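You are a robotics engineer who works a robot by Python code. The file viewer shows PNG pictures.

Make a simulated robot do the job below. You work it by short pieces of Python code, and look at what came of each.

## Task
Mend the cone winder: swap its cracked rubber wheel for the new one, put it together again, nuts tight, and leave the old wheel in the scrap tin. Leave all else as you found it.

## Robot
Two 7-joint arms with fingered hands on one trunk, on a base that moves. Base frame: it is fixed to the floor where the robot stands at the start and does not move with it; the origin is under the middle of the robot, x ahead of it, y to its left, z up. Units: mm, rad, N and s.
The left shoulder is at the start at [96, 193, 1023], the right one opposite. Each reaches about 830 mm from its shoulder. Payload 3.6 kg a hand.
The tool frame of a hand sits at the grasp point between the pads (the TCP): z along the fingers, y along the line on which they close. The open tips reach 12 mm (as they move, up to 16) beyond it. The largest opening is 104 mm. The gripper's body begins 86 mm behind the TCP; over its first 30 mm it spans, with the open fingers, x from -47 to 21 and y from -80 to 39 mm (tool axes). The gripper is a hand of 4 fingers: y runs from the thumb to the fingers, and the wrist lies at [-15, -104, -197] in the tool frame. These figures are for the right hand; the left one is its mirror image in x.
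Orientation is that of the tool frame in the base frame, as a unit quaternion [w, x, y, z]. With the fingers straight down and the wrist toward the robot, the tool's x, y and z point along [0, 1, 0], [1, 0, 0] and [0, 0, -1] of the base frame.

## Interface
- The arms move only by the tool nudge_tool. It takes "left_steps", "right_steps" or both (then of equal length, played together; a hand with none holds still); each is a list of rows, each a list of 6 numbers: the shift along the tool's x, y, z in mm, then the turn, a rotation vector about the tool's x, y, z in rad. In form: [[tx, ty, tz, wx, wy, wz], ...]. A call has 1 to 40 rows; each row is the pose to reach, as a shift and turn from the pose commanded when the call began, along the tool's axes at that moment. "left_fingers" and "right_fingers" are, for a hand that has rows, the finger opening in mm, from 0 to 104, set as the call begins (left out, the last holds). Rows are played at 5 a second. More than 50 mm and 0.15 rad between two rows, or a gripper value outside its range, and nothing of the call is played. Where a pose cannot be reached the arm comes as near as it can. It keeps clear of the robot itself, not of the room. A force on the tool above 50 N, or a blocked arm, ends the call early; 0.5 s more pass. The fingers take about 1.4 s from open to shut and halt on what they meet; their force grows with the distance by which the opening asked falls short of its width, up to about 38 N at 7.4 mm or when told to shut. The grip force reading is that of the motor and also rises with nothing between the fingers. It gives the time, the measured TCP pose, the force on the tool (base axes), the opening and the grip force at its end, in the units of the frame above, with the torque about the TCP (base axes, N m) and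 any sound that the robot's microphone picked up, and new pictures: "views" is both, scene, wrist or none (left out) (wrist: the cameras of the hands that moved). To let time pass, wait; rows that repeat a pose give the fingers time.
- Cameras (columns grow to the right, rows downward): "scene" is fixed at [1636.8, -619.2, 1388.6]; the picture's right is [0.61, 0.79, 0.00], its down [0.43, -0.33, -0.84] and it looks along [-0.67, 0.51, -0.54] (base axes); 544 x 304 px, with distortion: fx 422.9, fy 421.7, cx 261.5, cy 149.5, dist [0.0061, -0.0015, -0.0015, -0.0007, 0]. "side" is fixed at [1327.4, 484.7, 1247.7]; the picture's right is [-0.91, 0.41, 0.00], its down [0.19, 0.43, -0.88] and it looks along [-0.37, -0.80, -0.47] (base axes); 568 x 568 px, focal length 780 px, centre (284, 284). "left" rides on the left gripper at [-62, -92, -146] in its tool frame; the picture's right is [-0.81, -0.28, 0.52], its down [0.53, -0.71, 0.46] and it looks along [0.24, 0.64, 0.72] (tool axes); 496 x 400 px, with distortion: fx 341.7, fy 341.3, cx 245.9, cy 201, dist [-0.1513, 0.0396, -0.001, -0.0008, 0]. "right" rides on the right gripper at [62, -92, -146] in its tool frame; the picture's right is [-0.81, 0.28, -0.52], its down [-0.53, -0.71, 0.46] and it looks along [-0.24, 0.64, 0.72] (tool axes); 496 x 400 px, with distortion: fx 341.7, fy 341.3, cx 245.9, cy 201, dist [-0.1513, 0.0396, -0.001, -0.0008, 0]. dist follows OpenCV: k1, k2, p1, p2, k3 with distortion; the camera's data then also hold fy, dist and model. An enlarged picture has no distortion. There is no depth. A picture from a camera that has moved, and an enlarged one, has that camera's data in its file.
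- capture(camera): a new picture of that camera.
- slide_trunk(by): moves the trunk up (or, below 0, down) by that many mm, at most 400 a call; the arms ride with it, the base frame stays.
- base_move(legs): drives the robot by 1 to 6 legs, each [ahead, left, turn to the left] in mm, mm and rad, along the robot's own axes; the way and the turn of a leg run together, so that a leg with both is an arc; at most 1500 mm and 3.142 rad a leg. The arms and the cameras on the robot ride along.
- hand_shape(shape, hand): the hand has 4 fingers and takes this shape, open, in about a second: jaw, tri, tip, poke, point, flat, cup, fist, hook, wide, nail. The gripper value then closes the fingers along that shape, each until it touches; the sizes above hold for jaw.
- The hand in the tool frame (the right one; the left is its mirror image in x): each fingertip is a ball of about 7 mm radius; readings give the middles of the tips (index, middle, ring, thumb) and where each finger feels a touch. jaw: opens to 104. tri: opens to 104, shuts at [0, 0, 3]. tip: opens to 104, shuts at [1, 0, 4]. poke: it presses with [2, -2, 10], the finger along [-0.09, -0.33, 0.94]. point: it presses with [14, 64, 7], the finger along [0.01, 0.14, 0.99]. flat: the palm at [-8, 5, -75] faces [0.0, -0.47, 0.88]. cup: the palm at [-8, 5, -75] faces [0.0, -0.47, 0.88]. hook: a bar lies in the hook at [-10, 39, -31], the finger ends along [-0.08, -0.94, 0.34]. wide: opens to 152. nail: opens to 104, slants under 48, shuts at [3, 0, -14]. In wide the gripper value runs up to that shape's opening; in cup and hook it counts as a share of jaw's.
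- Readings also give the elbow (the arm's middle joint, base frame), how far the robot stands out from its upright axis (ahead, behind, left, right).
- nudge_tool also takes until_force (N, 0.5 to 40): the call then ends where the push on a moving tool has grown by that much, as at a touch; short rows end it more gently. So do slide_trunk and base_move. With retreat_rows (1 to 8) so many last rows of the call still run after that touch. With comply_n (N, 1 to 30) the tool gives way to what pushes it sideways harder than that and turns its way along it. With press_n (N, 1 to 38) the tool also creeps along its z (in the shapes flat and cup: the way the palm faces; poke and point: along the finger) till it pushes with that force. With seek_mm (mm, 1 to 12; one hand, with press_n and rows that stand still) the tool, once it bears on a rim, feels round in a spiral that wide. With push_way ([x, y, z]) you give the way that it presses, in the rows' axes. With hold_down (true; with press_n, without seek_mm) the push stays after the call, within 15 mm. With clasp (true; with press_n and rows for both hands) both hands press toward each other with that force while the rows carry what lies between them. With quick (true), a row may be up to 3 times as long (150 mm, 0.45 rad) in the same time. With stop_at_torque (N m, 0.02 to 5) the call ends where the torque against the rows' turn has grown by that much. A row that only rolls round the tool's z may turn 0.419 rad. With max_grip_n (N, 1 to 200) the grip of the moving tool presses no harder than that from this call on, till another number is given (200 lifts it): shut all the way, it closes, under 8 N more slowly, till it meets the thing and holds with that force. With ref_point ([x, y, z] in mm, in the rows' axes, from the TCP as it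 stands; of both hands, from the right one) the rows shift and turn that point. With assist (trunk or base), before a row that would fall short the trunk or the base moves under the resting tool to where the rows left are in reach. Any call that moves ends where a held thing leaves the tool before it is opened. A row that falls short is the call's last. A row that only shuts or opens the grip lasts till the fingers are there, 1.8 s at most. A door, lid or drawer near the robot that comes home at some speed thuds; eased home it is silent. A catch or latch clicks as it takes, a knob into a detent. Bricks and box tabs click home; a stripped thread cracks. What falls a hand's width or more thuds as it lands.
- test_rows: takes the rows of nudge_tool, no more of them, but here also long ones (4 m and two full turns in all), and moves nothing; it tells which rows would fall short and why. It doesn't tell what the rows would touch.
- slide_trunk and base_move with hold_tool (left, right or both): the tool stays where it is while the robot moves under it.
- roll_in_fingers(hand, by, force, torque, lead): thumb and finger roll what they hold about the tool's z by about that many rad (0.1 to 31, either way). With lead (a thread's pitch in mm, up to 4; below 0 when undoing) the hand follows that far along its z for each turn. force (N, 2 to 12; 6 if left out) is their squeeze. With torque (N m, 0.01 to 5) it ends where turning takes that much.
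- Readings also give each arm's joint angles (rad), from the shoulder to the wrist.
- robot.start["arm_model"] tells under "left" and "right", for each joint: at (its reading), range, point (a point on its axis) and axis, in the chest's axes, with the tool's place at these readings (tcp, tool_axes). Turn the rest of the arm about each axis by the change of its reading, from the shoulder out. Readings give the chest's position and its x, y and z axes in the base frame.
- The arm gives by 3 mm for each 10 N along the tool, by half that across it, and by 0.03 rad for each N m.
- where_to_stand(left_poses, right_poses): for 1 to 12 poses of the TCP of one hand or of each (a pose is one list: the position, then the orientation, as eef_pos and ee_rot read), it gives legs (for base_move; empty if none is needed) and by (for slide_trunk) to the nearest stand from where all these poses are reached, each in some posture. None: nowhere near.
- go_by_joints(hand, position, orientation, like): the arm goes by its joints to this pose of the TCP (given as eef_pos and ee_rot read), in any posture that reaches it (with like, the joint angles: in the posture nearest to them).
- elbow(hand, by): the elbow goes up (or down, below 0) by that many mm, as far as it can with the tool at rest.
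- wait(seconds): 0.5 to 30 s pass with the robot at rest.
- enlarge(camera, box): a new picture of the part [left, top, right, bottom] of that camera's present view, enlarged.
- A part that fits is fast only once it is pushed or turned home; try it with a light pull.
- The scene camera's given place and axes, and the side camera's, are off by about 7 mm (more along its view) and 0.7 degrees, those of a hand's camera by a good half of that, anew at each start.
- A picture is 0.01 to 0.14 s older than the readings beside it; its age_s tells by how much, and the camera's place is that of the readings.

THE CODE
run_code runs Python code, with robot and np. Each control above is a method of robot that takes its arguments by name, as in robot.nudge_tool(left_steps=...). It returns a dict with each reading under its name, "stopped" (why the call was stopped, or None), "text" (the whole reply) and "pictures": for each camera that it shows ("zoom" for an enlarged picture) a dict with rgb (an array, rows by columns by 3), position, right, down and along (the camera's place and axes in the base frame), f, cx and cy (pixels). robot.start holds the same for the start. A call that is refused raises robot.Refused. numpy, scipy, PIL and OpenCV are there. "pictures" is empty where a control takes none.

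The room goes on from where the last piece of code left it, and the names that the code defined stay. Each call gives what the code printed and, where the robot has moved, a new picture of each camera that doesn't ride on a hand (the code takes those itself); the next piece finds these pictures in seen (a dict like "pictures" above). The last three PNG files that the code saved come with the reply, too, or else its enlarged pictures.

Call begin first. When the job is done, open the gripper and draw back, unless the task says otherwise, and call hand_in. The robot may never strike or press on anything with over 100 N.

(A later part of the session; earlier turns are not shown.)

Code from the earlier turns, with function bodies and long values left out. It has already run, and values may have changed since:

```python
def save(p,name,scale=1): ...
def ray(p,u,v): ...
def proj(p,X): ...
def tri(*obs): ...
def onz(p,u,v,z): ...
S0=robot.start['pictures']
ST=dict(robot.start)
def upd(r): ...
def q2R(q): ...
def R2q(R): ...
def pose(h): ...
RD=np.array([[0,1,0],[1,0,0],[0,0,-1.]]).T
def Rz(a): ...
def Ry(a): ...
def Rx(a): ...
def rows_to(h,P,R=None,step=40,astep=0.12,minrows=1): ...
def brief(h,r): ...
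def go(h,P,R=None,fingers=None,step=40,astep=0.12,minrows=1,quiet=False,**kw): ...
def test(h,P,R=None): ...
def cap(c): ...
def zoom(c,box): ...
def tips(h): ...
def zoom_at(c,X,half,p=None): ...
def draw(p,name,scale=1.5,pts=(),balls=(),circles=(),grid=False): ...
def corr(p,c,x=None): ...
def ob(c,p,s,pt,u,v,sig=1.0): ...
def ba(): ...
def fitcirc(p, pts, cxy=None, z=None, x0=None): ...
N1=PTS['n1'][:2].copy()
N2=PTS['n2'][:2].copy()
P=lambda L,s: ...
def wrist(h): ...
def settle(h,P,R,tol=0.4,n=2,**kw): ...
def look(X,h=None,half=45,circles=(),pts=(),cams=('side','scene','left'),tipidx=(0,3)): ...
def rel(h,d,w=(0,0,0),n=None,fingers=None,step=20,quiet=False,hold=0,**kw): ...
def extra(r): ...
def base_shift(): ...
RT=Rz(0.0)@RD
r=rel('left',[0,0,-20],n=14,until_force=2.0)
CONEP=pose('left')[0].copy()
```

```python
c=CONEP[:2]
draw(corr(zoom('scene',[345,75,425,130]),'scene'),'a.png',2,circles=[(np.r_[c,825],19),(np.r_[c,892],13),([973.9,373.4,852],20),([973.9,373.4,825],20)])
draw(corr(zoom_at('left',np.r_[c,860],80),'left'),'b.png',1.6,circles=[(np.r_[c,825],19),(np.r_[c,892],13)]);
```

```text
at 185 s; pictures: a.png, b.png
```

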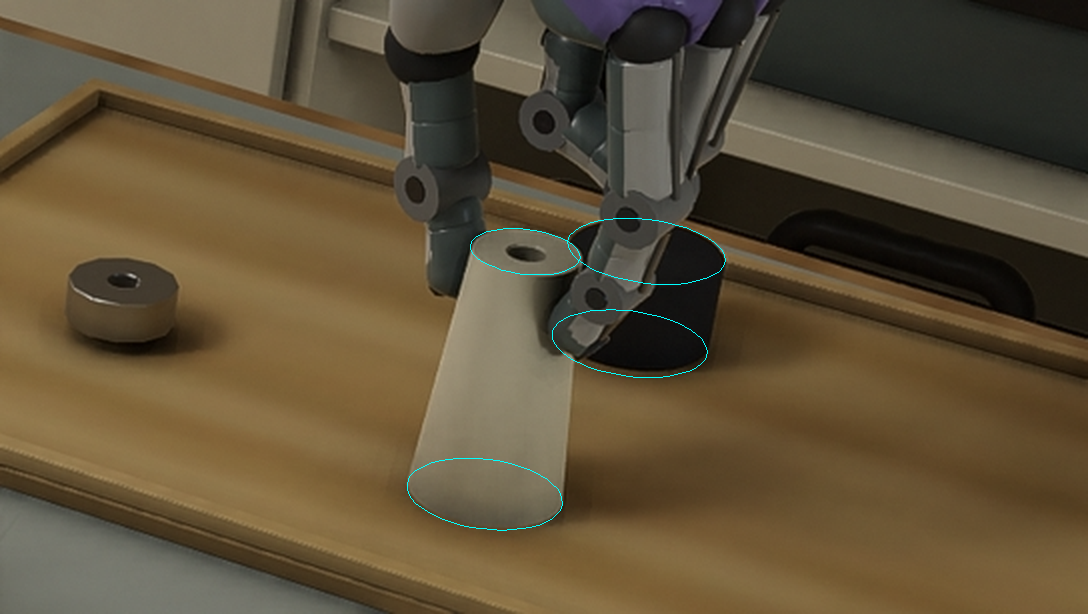

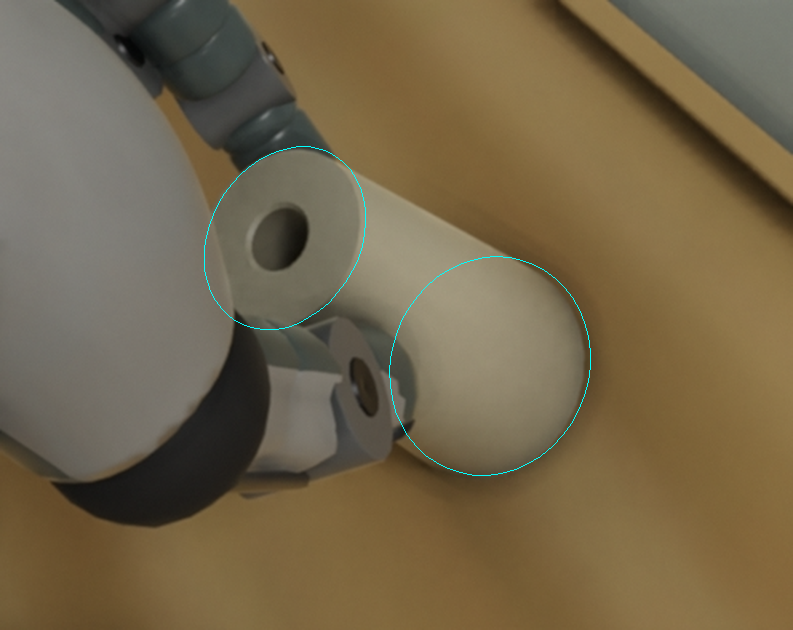

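```python
r=rel('left',[0,0,0],fingers=50,hold=2)
r=rel('left',[0,0,45],step=12)
NW=np.array([973.9,373.4])
r=go('left',np.r_[NW,925],RT,fingers=60,step=25)
r=go('left',np.r_[NW,875],RT,step=20)
L=look(np.r_[NW,850],'left',half=45,circles=[(np.r_[NW,852],20),(np.r_[NW,825],20)],cams=('scene','left'))
```

```text
left pos [1005.4  276.2  884.3] z [-0.003 -0.003 -1.   ] y [ 1.    -0.    -0.003] F [0.0, 0.2, 0.3] M [0.02, -0.01, 0.03] w 49.0 gf 0.1 stop None
   > left_mean force: [-0.04, -0.12, 0.31]
   > right_mean force: [-0.09, 0.23, 0.04]
left pos [1005.9  275.4  927.7] z [-0.003 -0.003 -1.   ] y [ 1.    -0.    -0.003] F [-0.7, 0.1, -0.4] M [0.02, 0.02, 0.0] w 49.0 gf 0.0 stop None
left pos [973.7 374.6 926.7] z [-0.003 -0.003 -1.   ] y [ 1.    -0.003 -0.003] F [-0.3, -0.5, -0.1] M [0.01, 0.0, -0.01] w 58.8 gf 0.0 stop None
left pos [974.2 372.9 872.4] z [-0.     0.006 -1.   ] y [1.    0.003 0.   ] F [0.1, 0.2, -0.1] M [-0.01, 0.01, 0.01] w 58.8 gf 0.1 stop None
at 191 s; pictures: scene, side, a.png, b.png
```

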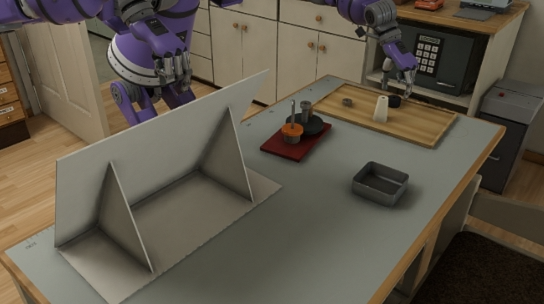

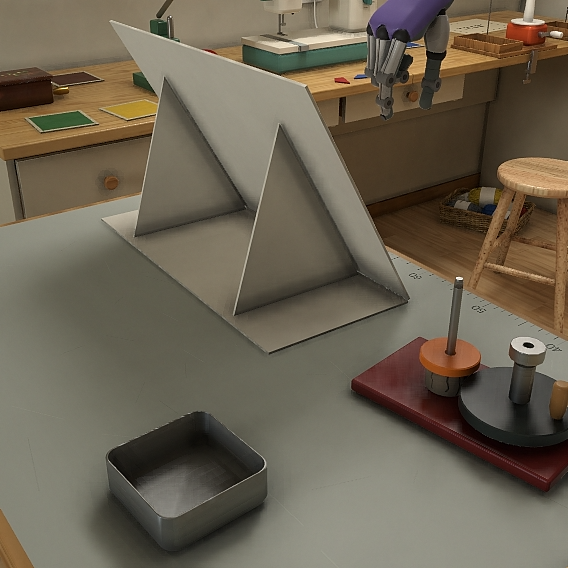

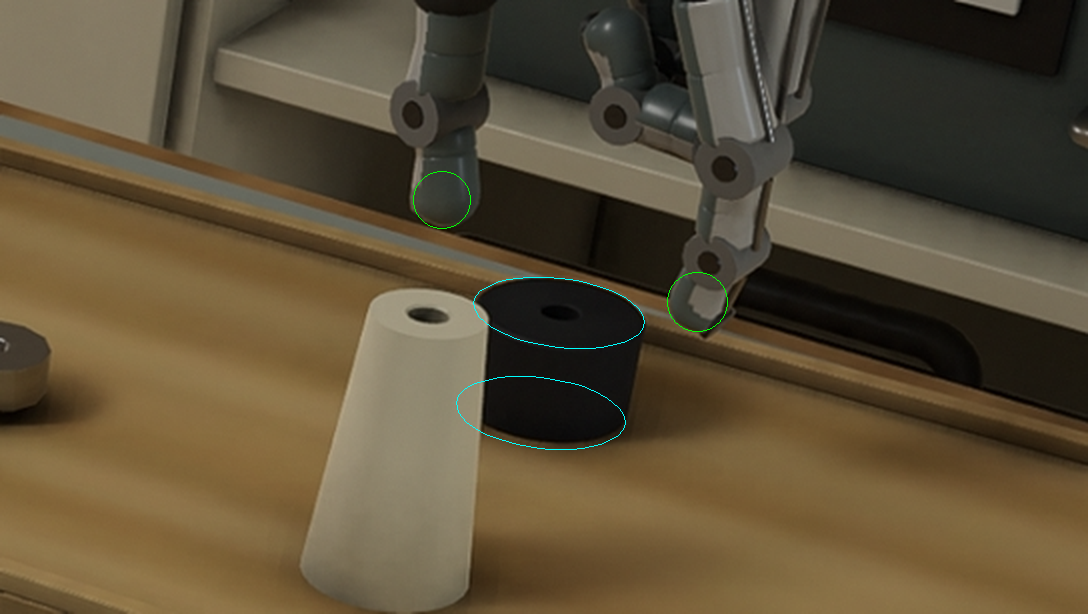

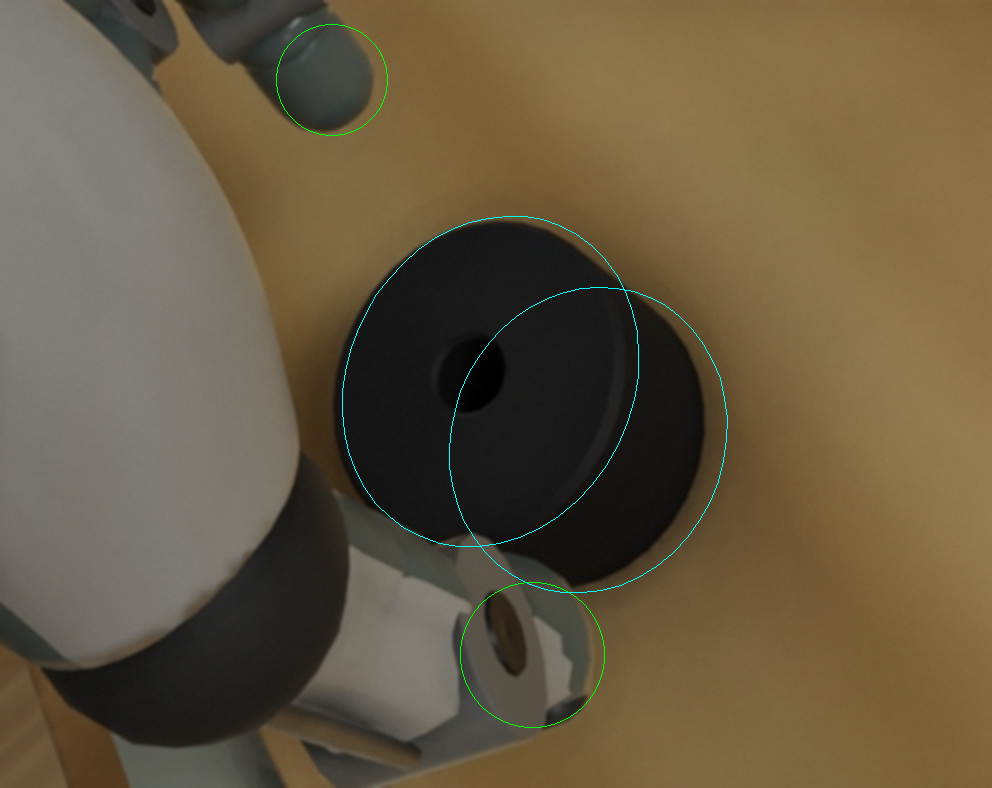

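```python
r=rel('left',[0,1.5,-27],step=7,until_force=3)
r=rel('left',[0,0,0],fingers=0,max_grip_n=10,hold=3)
WG=pose('left')[0].copy()
r=rel('left',[0,0,20],step=7)
r=rel('left',[0,0,80],step=20)
HW=np.array([1065.,135.])
test('left',np.r_[HW,945],RT); test('left',np.r_[HW,840],RT)
draw(corr(zoom('scene',[330,30,450,130]),'scene'),'a.png',1.6);
```

```text
left pos [971.9 374.2 846.2] z [-0.     0.006 -1.   ] y [1.    0.003 0.   ] F [0.7, -0.1, -0.1] M [0.02, 0.0, 0.02] w 58.8 gf 0.1 stop None
left pos [971.7 374.5 846.2] z [-0.     0.006 -1.   ] y [1.    0.003 0.   ] F [-0.2, -0.5, -0.2] M [0.01, 0.02, 0.01] w 32.2 gf 9.8 stop None
   > left_mean force: [0.08, -0.07, 0.12]
   > left_touch: [[-0.4, 17.4, 3.8], -, -, [-0.2, -21.3, 3.8]]
   > right_mean force: [-0.04, 0.24, 0.07]
left pos [974.4 374.6 867.4] z [-0.     0.006 -1.   ] y [1.    0.003 0.   ] F [0.9, -0.5, 0.3] M [0.02, 0.02, 0.02] w 31.9 gf 10.4 stop None
   > left_touch: [[-1.1, 17.2, 4.5], -, -, [0.0, -21.1, 3.3]]
left pos [972.5 374.9 948.1] z [-0.     0.006 -1.   ] y [1.    0.003 0.   ] F [0.2, -0.2, 0.4] M [0.03, -0.01, 0.04] w 31.9 gf 10.1 stop None
   > left_touch: [[0.3, 17.8, 4.2], -, -, [0.1, -21.3, 3.2]]
every row is in reach
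left fingertips at the last pose, as now bent (base frame): [[1088.0, 136.0, 941.0], [1064.0, 143.0, 1004.0], [1061.0, 160.0, 1010.0], [1040.0, 135.0, 942.0]]
every row is in reach
left fingertips at the last pose, as now bent (base frame): [[1088.0, 136.0, 836.0], [1064.0, 143.0, 899.0], [1061.0, 160.0, 905.0], [1040.0, 135.0, 837.0]]
at 197 s; pictures: scene, side, a.png
```

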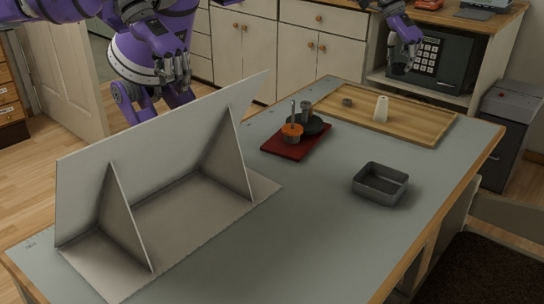

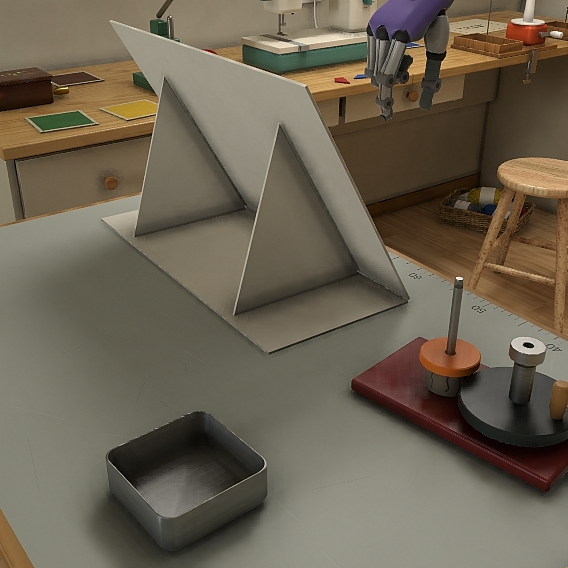

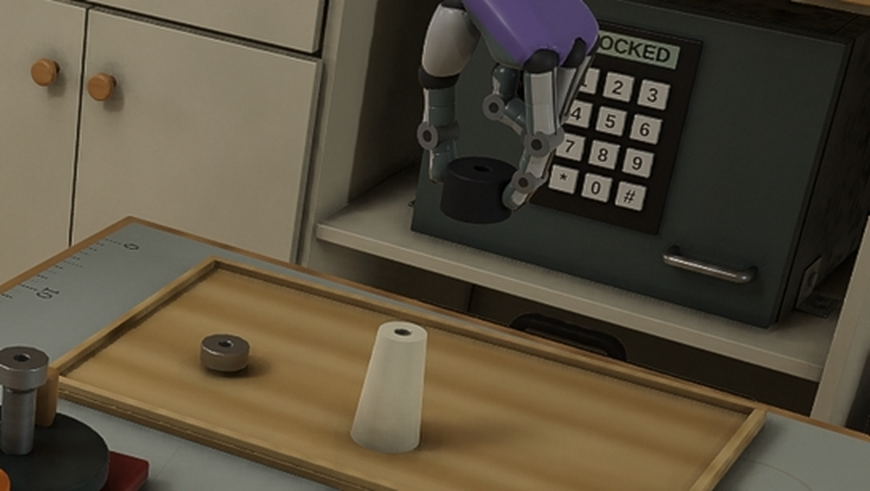

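```python
r=go('left',np.r_[HW,950],RT,step=25)
r=go('left',np.r_[HW,852],RT,step=20)
r=rel('left',[0,0,-20],n=14,until_force=2.0)
HWP=pose('left')[0].copy()
if r['stopped']:
    r=rel('left',[0,0,0],fingers=62,hold=2)
    r=rel('left',[0,0,60],step=15)
L=look(np.r_[HW,840],'left',half=45,circles=[(np.r_[HW,845],20),(np.r_[HW,819],20)])
```

```text
left pos [1063.6  134.9  951.9] z [ 0.004  0.001 -1.   ] y [1.    0.006 0.004] F [0.0, -0.8, -0.1] M [-0.02, 0.0, 0.01] w 31.9 gf 10.4 stop None
left pos [1066.1  133.5  850.6] z [-0.    -0.006 -1.   ] y [ 1.    -0.004  0.   ] F [-0.1, 0.4, -0.4] M [-0.01, 0.02, -0.03] w 32.4 gf 10.3 stop None
left pos [1066.   134.9  840.4] z [-0.    -0.006 -1.   ] y [ 1.    -0.006  0.   ] F [-0.5, 0.0, 0.9] M [0.02, -0.02, 0.02] w 32.0 gf 10.2 stop stopped in row 9 (left hand): the force on the tool changed by as much as was asked; the commanded pose now lies on the row's line, as far along as the tool got
   > left_touch: [[-0.4, 17.9, 3.1], -, -, [0.4, -21.3, 3.2]]
   > stopped in row 9 (left hand): the force on the tool changed by as much as was asked; the commanded pose now lies on the row's line, as far along as the tool got
left pos [1066.   134.9  840.1] z [-0.    -0.006 -1.   ] y [ 1.    -0.006  0.   ] F [0.3, 0.4, -0.1] M [-0.03, 0.02, -0.01] w 64.6 gf 0.1 stop None
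   > left_mean force: [-0.13, -0.05, 0.36]
   > right_mean force: [0.0, 0.05, 0.02]
left pos [1067.4  136.   900.4] z [-0.    -0.006 -1.   ] y [ 1.    -0.006  0.   ] F [-0.5, -0.8, -0.6] M [0.01, 0.02, -0.01] w 64.6 gf 0.1 stop None
at 206 s; pictures: scene, side, a.png, b.png, c.png
```

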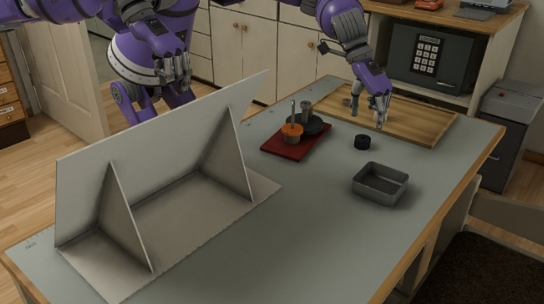

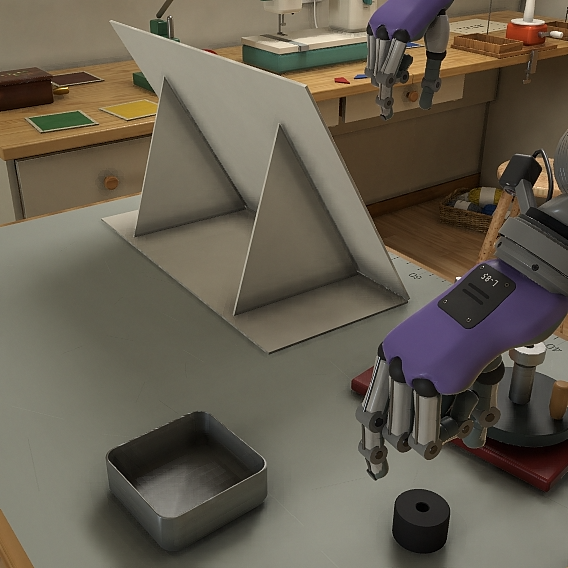

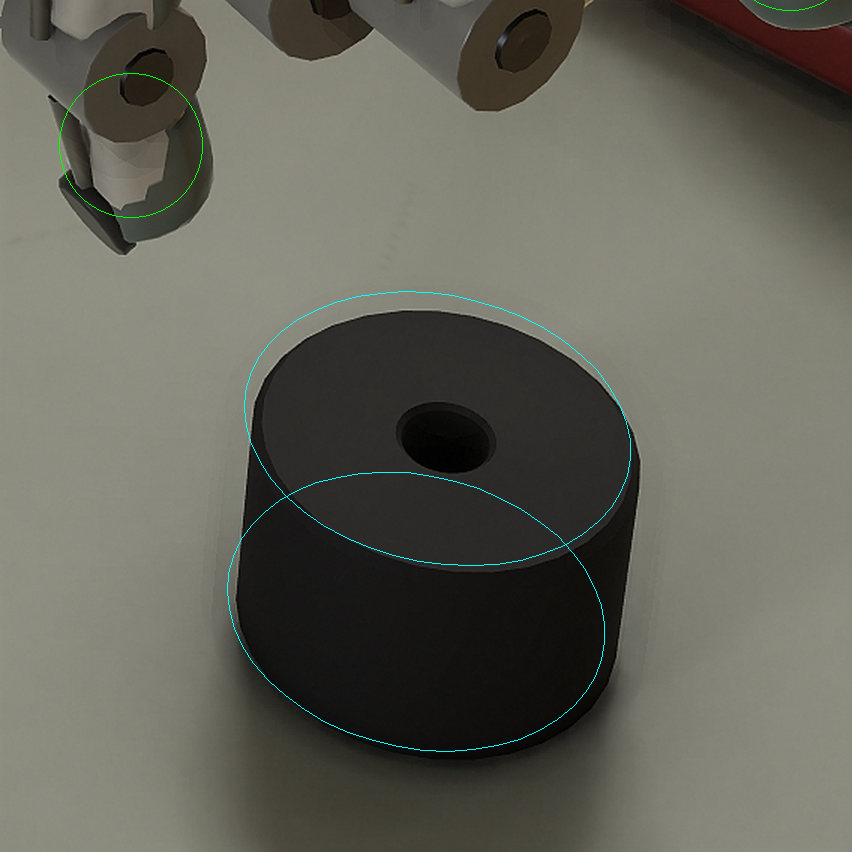

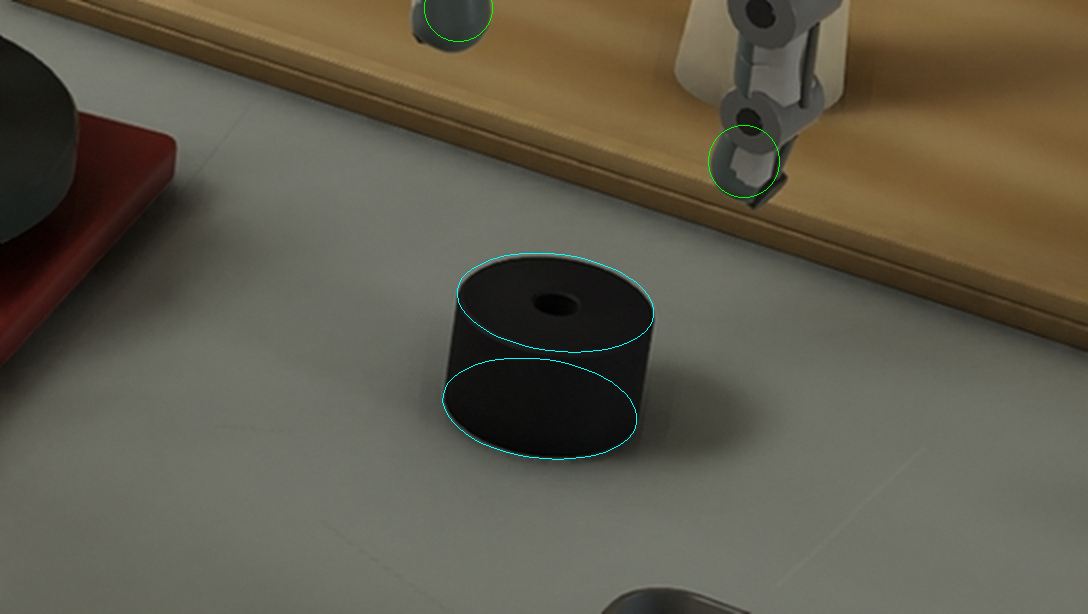

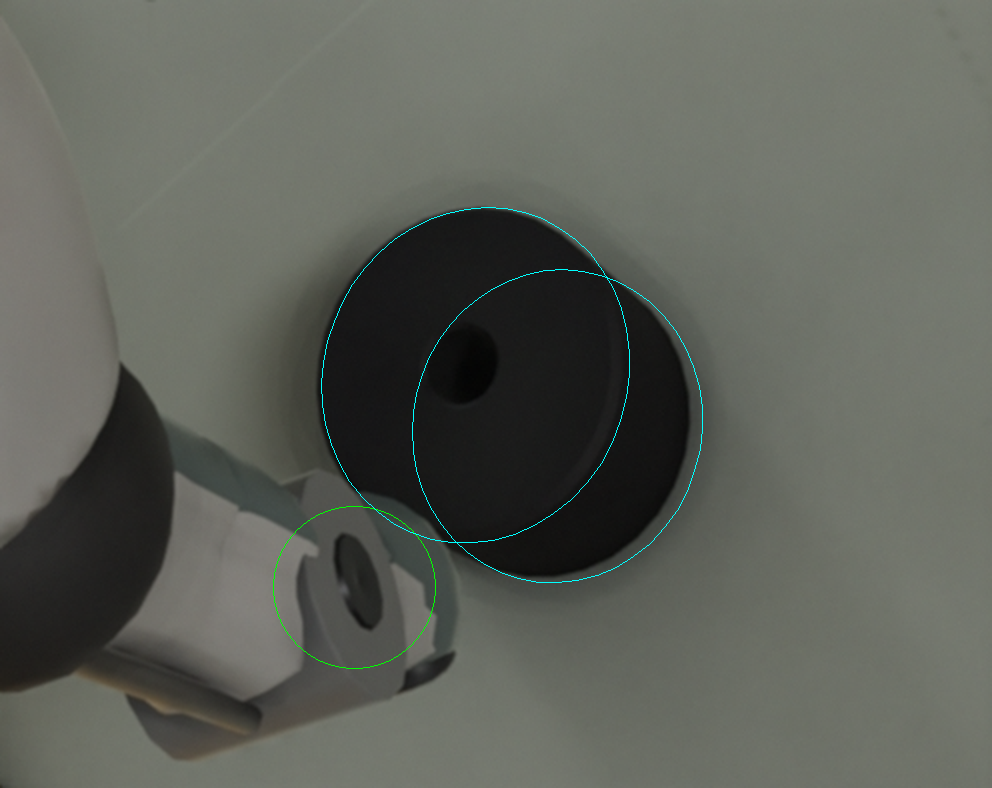

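```python
HW=np.array([1064.5,136.])
r=go('left',[1050,150,990],RT)
r=go('left',[880,290,1000],Rz(-0.55)@RD)
RR=Rz(0.45)@Rx(0.47)@RD
GOFF=np.array([0,-0.5,3.8])
def tcp_for(G,R): return np.array(G,float)-R@GOFF
for G in ([*N1,1000],[*N1,862],[*N1,848],[*N2,912],[*HW,836],[*HW,970],[1212,22,870]):
    print(G); test('right',tcp_for(G,RR),RR)
```

```text
left pos [1050.2  148.9  991.3] z [-0.007 -0.001 -1.   ] y [ 1.     0.003 -0.007] F [1.0, 0.1, 0.0] M [0.01, 0.0, -0.02] w 64.7 gf 0.0 stop None
left pos [880.1 288.6 999. ] z [ 0.005  0.003 -1.   ] y [ 0.853 -0.522  0.003] F [-0.1, 0.5, -0.3] M [0.0, 0.0, 0.03] w 64.7 gf 0.0 stop None
[np.float64(949.6709216070417), np.float64(0.09835368694856908), 1000]
every row is in reach
right fingertips at the last pose, as now bent (base frame): [[979.0, 14.0, 1000.0], [961.0, -29.0, 1042.0], [965.0, -47.0, 1042.0], [920.0, -15.0, 1001.0]]
[np.float64(949.6709216070417), np.float64(0.09835368694856908), 862]
every row is in reach
right fingertips at the last pose, as now bent (base frame): [[979.0, 15.0, 862.0], [961.0, -29.0, 904.0], [965.0, -47.0, 904.0], [921.0, -14.0, 863.0]]
[np.float64(949.6709216070417), np.float64(0.09835368694856908), 848]
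every row is in reach
right fingertips at the last pose, as now bent (base frame): [[979.0, 14.0, 848.0], [961.0, -29.0, 890.0], [965.0, -47.0, 890.0], [921.0, -14.0, 849.0]]
[np.float64(923.0663799398225), np.float64(66.02614260128767), 912]
every row is in reach
right fingertips at the last pose, as now bent (base frame): [[952.0, 80.0, 913.0], [934.0, 37.0, 954.0], [938.0, 19.0, 954.0], [894.0, 52.0, 913.0]]
[np.float64(1064.5), np.float64(136.0), 836]
every row is in reach
right fingertips at the last pose, as now bent (base frame): [[1094.0, 150.0, 837.0], [1076.0, 107.0, 878.0], [1080.0, 89.0, 878.0], [1035.0, 122.0, 838.0]]
[np.float64(1064.5), np.float64(136.0), 970]
every row is in reach
right fingertips at the last pose, as now bent (base frame): [[1094.0, 150.0, 971.0], [1076.0, 107.0, 1012.0], [1080.0, 89.0, 1012.0], [1035.0, 121.0, 972.0]]
[1212, 22, 870]
right hand would fall short: row 11, 12, 13 (row 11: joint 7 at its end (1 is at the shoulder); short by 31.0 mm and 0.035 rad; no clear posture reaches the last pose from here; it does with the base 100.0 mm ahead and 0.0 to the left and the trunk moved by -150.0; with assist the robot looks for a place from which the rows are in reach)
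right fingertips at the last pose, as now bent (base frame): [[1241.0, 36.0, 871.0], [1223.0, -7.0, 912.0], [1227.0, -25.0, 912.0], [1183.0, 8.0, 872.0]]
at 209 s; pictures: scene, side
```

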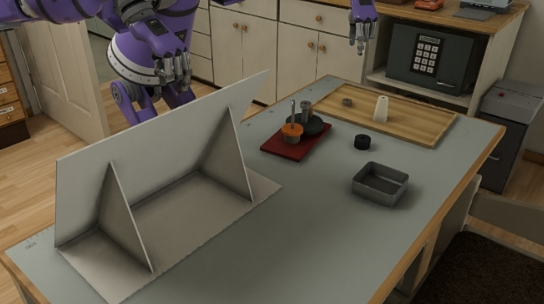

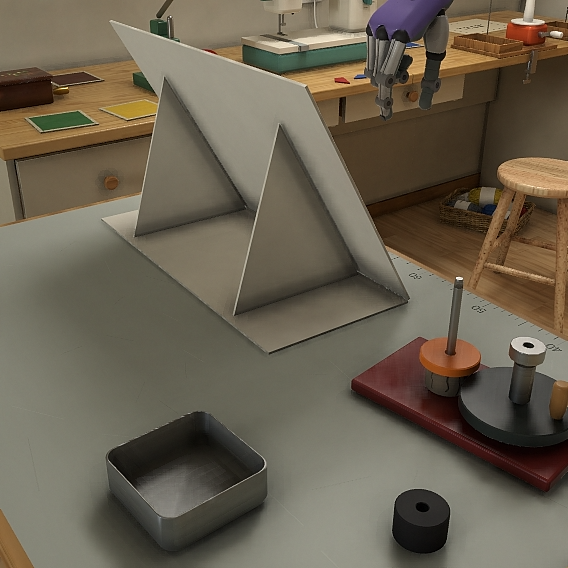

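```python
sc=corr(S0['scene'],'scene'); sd=corr(S0['side'],'side')
BT=tri((sc,269,69),(sd,307,86))[0]; BT2=tri((sc,57,159),(sd,110,21))[0]; BB=onz(sd,409,300,822)
nb=np.cross(BT2-BT,BB-BT); nb/=np.linalg.norm(nb); nb*=np.sign(-nb[0]); print(BT,BT2,BB,nb)
RR=Rz(0.25)@Rx(0.47)@RD
r=go('right',[900,-60,1020],Rz(0.25)@Rx(0.2)@RD,fingers=74)
r=go('right',tcp_for([*N1,965],RR),RR,step=25,astep=0.08)
print('wrist',wrist('right'),(wrist('right')-BT)@nb,'elbow',ST['right_elbow'],(np.array(ST['right_elbow'])-BT)@nb)
r=rel('right',[0,0,-50],step=10,until_force=3)
print('wrist',wrist('right'),(wrist('right')-BT)@nb,'elbow',ST['right_elbow'],(np.array(ST['right_elbow'])-BT)@nb)
L=look(np.r_[N1,940],'right',half=110,circles=[(np.r_[N1,866.5],27)],cams=('side','scene','right'))
```

```text
[1031.6 -140.7 1084. ] [1113.6 -553.4 1084.3] [ 884.7 -168.3  822. ] [-0.852 -0.169  0.496]
right pos [ 897.9  -60.7 1022.5] z [-0.053  0.195 -0.979] y [ 0.969  0.246 -0.003] F [-0.3, -0.4, 0.0] M [0.0, 0.0, 0.01] w 74.2 gf 0.1 stop None
right pos [952.8  -0.7 967.4] z [-0.109  0.435 -0.894] y [0.967 0.254 0.005] F [-1.1, 0.0, 0.2] M [0.0, -0.03, 0.02] w 74.2 gf 0.0 stop None
wrist [ 877. -126. 1136.] 155.00509739099502 elbow [757.5, -381.6, 1064.2] 264.4215596529384
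right pos [953.2  -0.9 915.8] z [-0.106  0.436 -0.894] y [0.968 0.251 0.008] F [-0.3, 0.0, -0.4] M [0.01, -0.01, 0.0] w 74.2 gf 0.1 stop None
wrist [ 877. -126. 1084.] 129.23856137402248 elbow [746.0, -381.9, 1038.9] 261.7340213720597
Traceback (most recent call last):
  File "code35", line 11, in <module>
    L=look(np.r_[N1,940],'right',half=110,circles=[(np.r_[N1,866.5],27)],cams=('side','scene','right'))
  File "code15", line 19, in look
    z=corr(zoom_at(c,X,hp,p),c); out[c]=z
           ~~~~~~~^^^^^^^^^^
  File "code11", line 10, in zoom_at
    return zoom(c,[l,t,l+int(2*hw),t+int(2*half)])
  File "code3", line 34, in zoom
    def zoom(c,box): return robot.enlarge(camera=c,box=[int(b) for b in box])['pictures']['zoom']
                            ~~~~~~~~~~~~~^^^^^^^^^^^^^^^^^^^^^^^^^^^^^^^^^^^^
Refused: -94 is not a number from 0 to 496
at 214 s; pictures: scene, side, a.png, b.png
```

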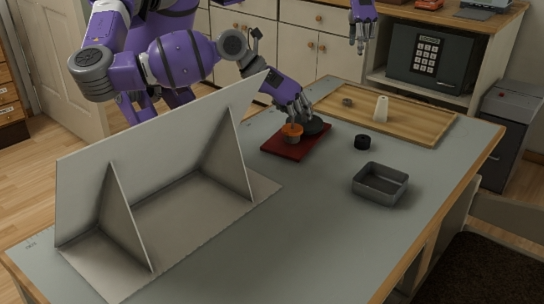

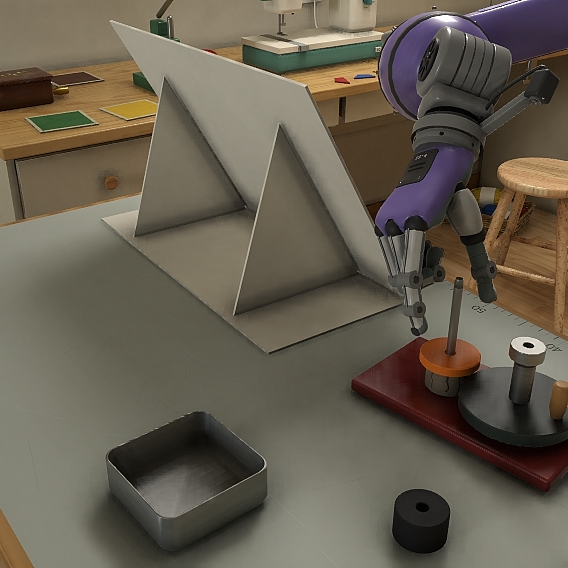

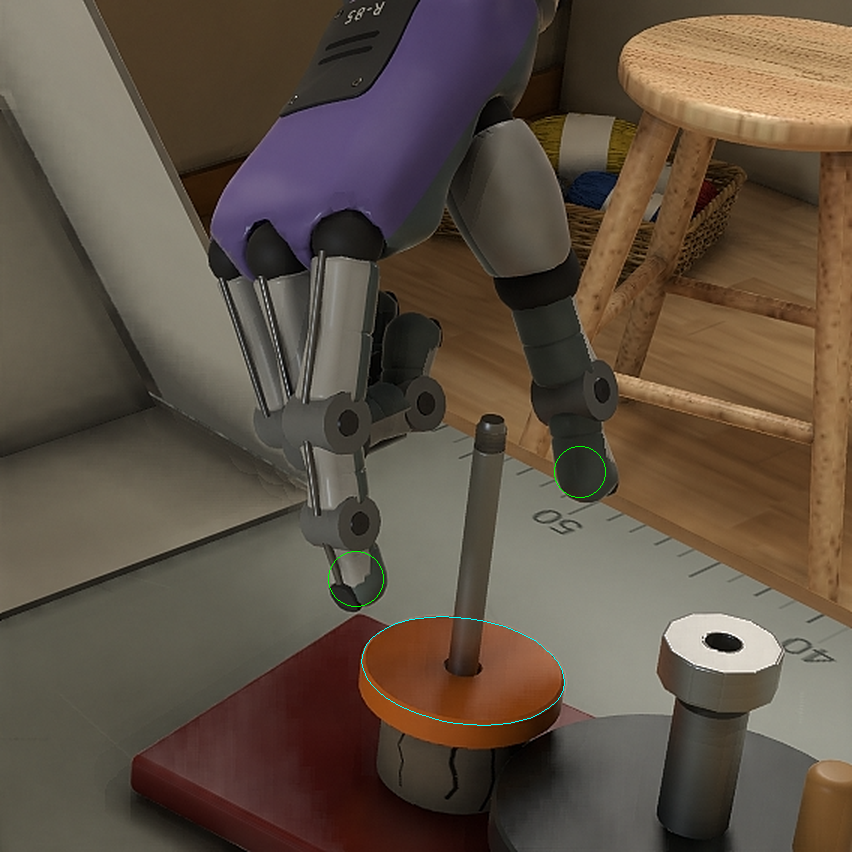

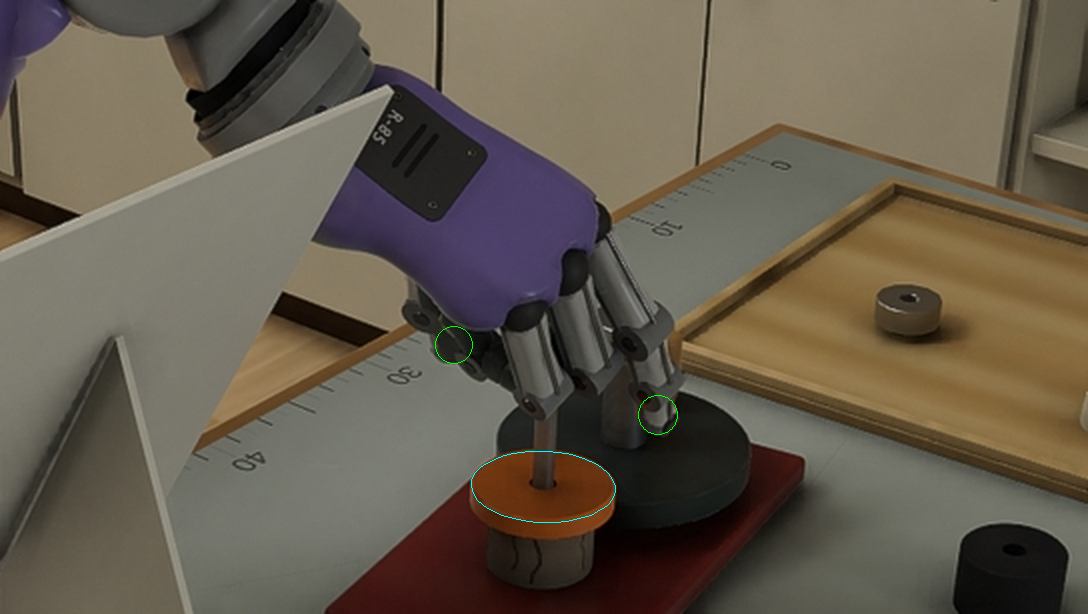

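```python
def zoom_at(c,X,half,p=None):
    p=p or (S0[c] if c in('scene','side') else cap(c))
    u,v=proj(p,X)[0]; H,W=p['rgb'].shape[:2]
    half=min(half,H/2-1); hw=half*W/H
    l=int(np.clip(u-hw,0,W-2*hw)); t=int(np.clip(v-half,0,H-2*half))
    return zoom(c,[l,t,l+int(2*hw),t+int(2*half)])
def mid(h): t=tips(h); return (t[0]+t[3])/2
print(mid('right'),ST['right_fingertips'])
d=np.r_[N1,875]-mid('right')
r=rel('right',d,step=8,until_force=3); print(mid('right'))
d=np.r_[N1,863]-mid('right'); d[:2]*=0.5
r=rel('right',d,step=4,until_force=3); print(mid('right'))
L=look(np.r_[N1,875],'right',half=55,circles=[(np.r_[N1,866.5],27)],cams=('side','scene','right'))
```

```text
[952.663   0.467 912.782] [[0.2, 44.5, 4.2], [-8.4, -3.1, -47.5], [-24.4, -6.8, -54.8], [-0.3, -44.9, 2.5]]
right pos [949.7  -1.3 877.3] z [-0.11   0.437 -0.893] y [0.968 0.251 0.004] F [0.0, 0.9, 0.4] M [-0.01, -0.02, -0.02] w 74.2 gf 0.0 stop None
[949.149   0.069 874.286]
right pos [949.2  -2.4 867.7] z [-0.105  0.437 -0.893] y [0.968 0.25  0.009] F [1.0, 0.2, 0.2] M [-0.02, -0.02, -0.02] w 74.2 gf 0.0 stop None
[948.667  -1.028 864.684]
at 217 s; pictures: scene, side, a.png, b.png, c.png
```

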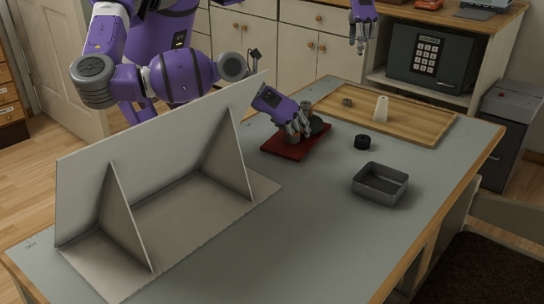

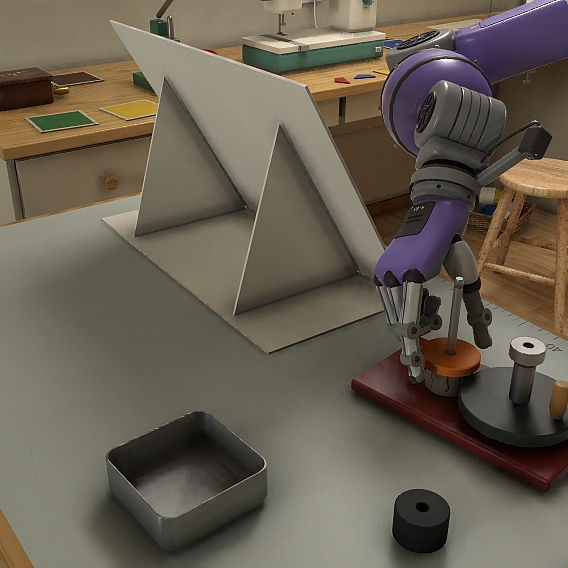

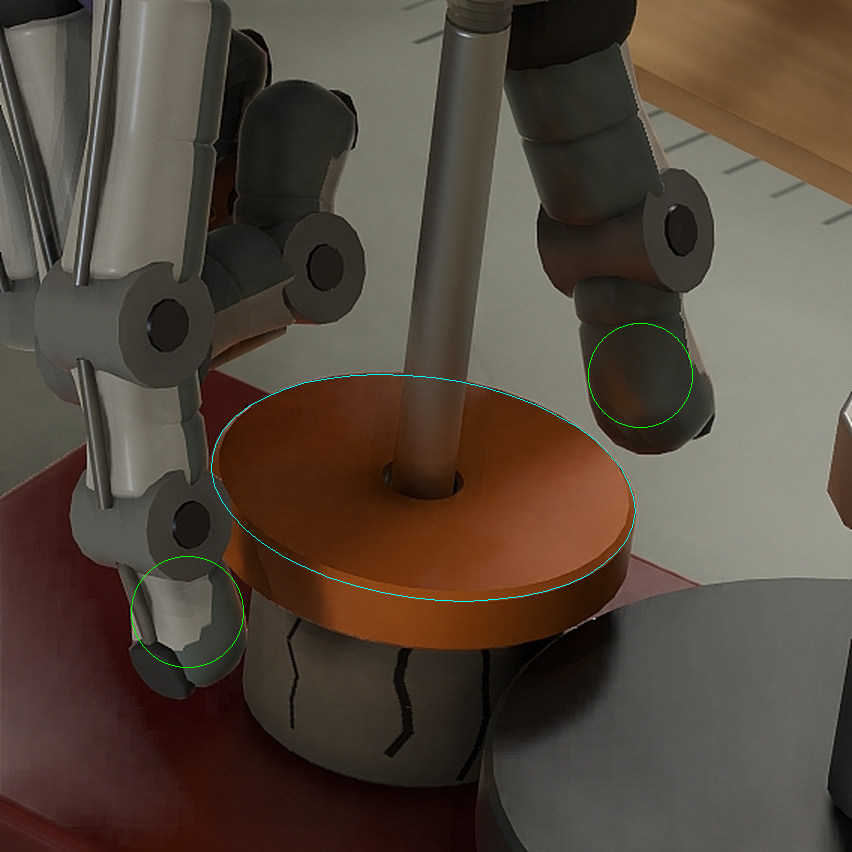

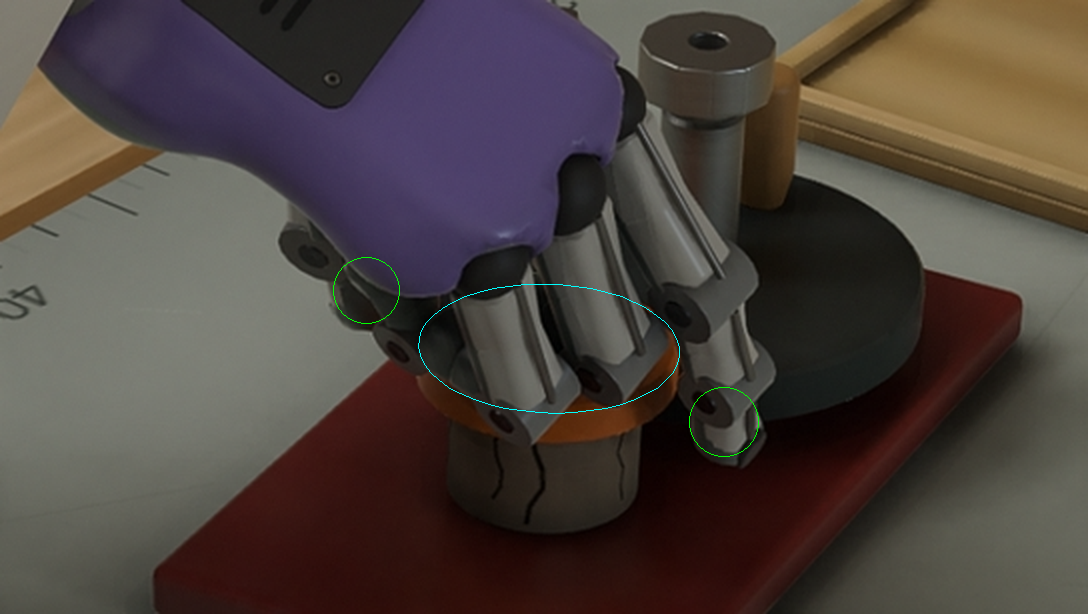

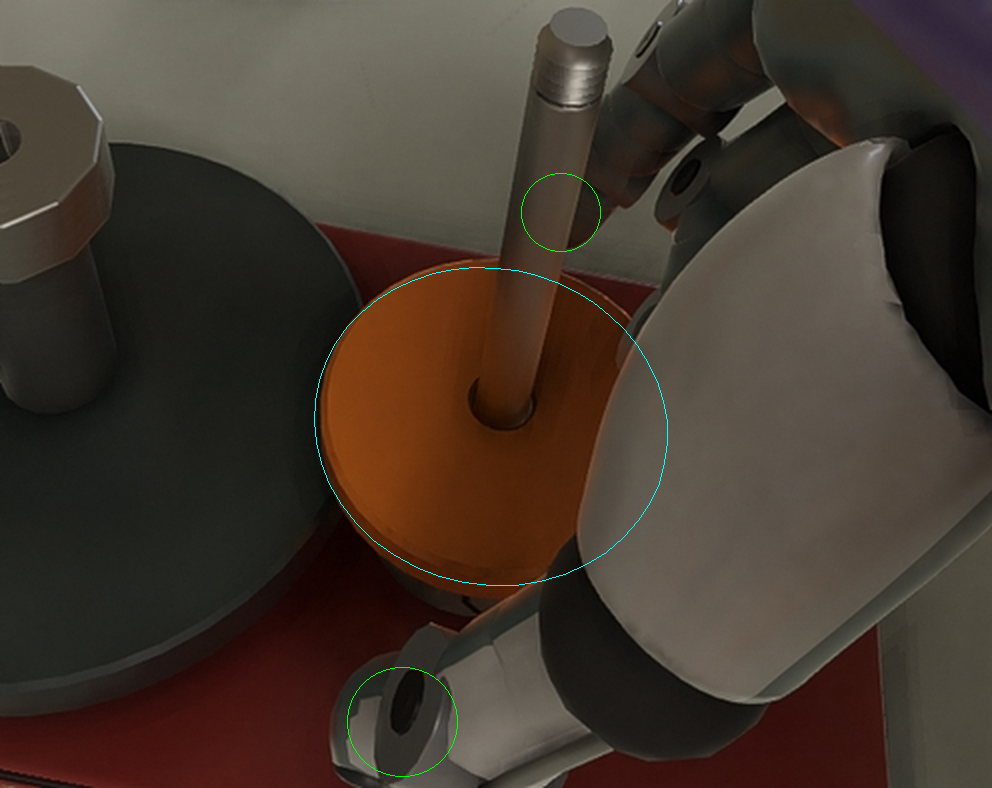

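```python
r=rel('right',[0,0,0],fingers=0,max_grip_n=10,hold=3)
DG=pose('right')[0].copy()
r=rel('right',[0,0,15],step=4,until_force=5)
L=look(np.r_[N1,880],'right',half=55,circles=[(np.r_[N1,881.5],27)],cams=('side','scene','right'))
```

```text
right pos [949.4  -2.2 867.6] z [-0.105  0.437 -0.893] y [0.968 0.25  0.009] F [1.8, 0.2, 0.2] M [-0.02, 0.0, -0.01] w 46.6 gf 9.8 stop None
   > left_mean force: [-0.22, -0.03, 0.19]
   > right_mean force: [0.67, 0.09, -0.03]
   > right_touch: [[0.9, 26.5, 4.0], -, -, [-0.6, -26.3, 3.5]]
right pos [951.3  -0.8 882.6] z [-0.105  0.437 -0.893] y [0.968 0.25  0.009] F [-0.1, 0.3, 0.4] M [0.0, 0.02, 0.0] w 46.6 gf 9.9 stop None
   > right_touch: [[0.6, 25.8, 4.4], -, -, [-0.6, -25.9, 3.0]]
at 221 s; pictures: scene, side, a.png, b.png, c.png
```

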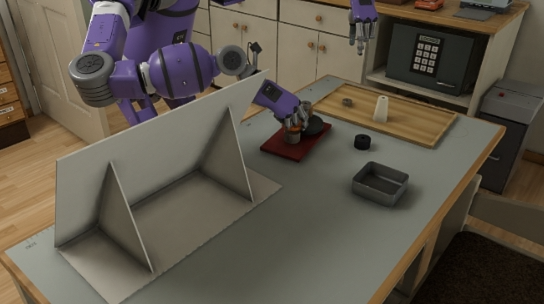

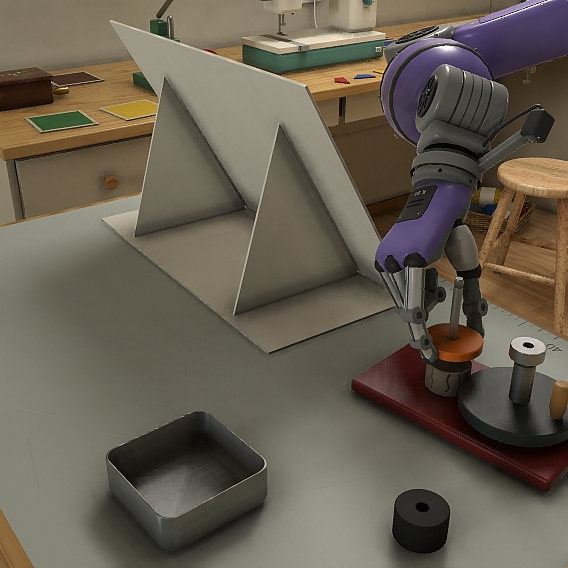

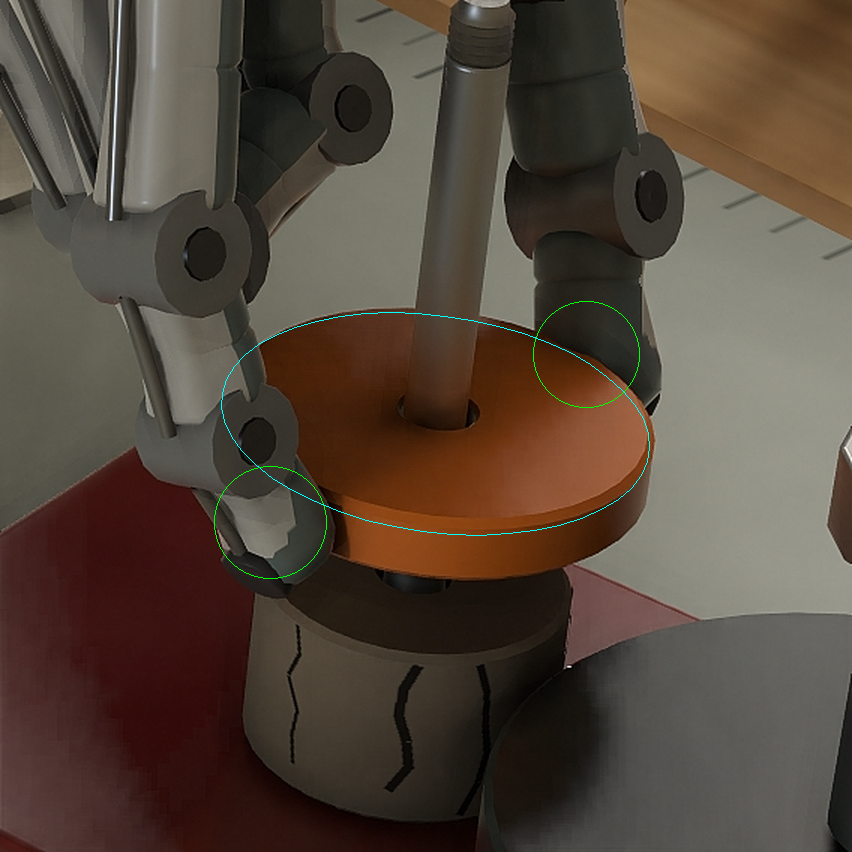

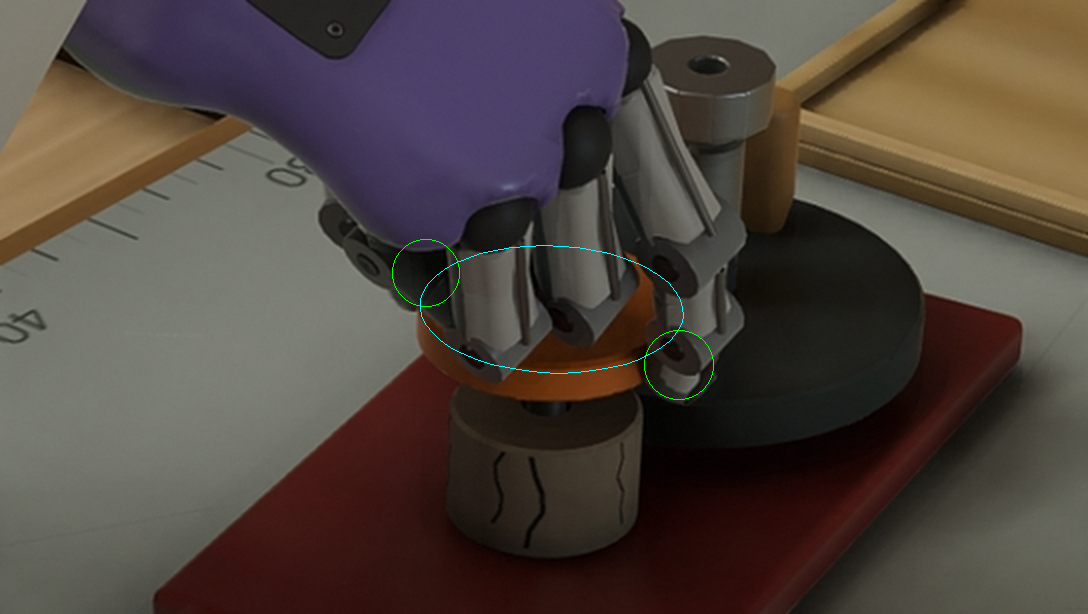

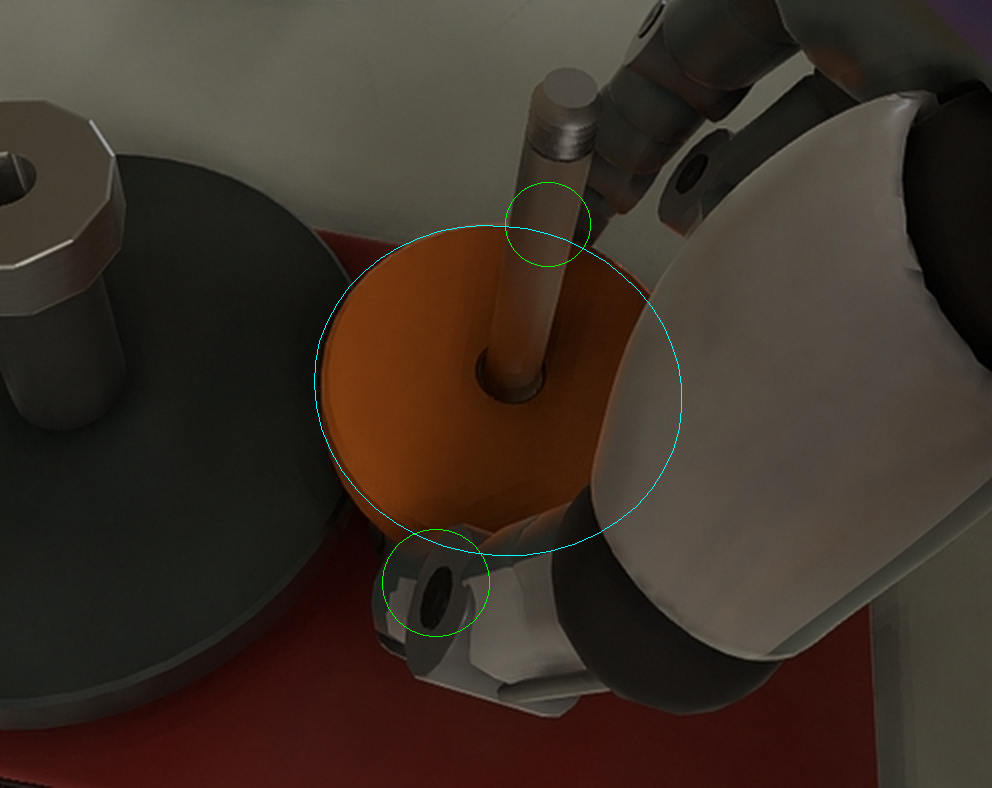

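```python
r=rel('right',[0,0,85],step=7,until_force=5)
print(mid('right'))
RR2=Rz(0.55)@Rx(0.47)@RD
r=go('right',tcp_for([*N2,962],RR2),RR2,step=15,astep=0.06)
d=np.r_[N2,925]-mid('right')
r=rel('right',d,step=8,until_force=3); print(mid('right'))
L=look(np.r_[N2,925],'right',half=60,circles=[(np.r_[N2,929],27),(np.r_[N2,906.7],14.5)],cams=('side','scene','right'))
```

```text
right pos [950.1  -1.  968.7] z [-0.105  0.437 -0.893] y [0.968 0.25  0.009] F [-0.3, -0.4, -0.4] M [0.0, -0.01, 0.0] w 46.2 gf 9.3 stop None
   > right_touch: [[0.2, 26.5, 4.0], -, -, [-1.2, -26.2, 3.1]]
[949.747   0.88  965.576]
right pos [925.6  63.4 965.2] z [-0.242  0.387 -0.89 ] y [ 0.853  0.522 -0.004] F [0.5, 0.2, -0.1] M [0.02, -0.02, 0.0] w 46.2 gf 10.0 stop None
right pos [922.6  65.3 927.1] z [-0.241  0.388 -0.89 ] y [ 0.854  0.519 -0.005] F [0.5, 0.5, -0.5] M [0.01, 0.0, 0.0] w 46.2 gf 10.0 stop None
   > right_touch: [[0.8, 26.1, 4.4], -, -, [-0.6, -26.3, 2.6]]
[921.667  66.996 923.989]
at 229 s; pictures: scene, side, a.png, b.png, c.png
```

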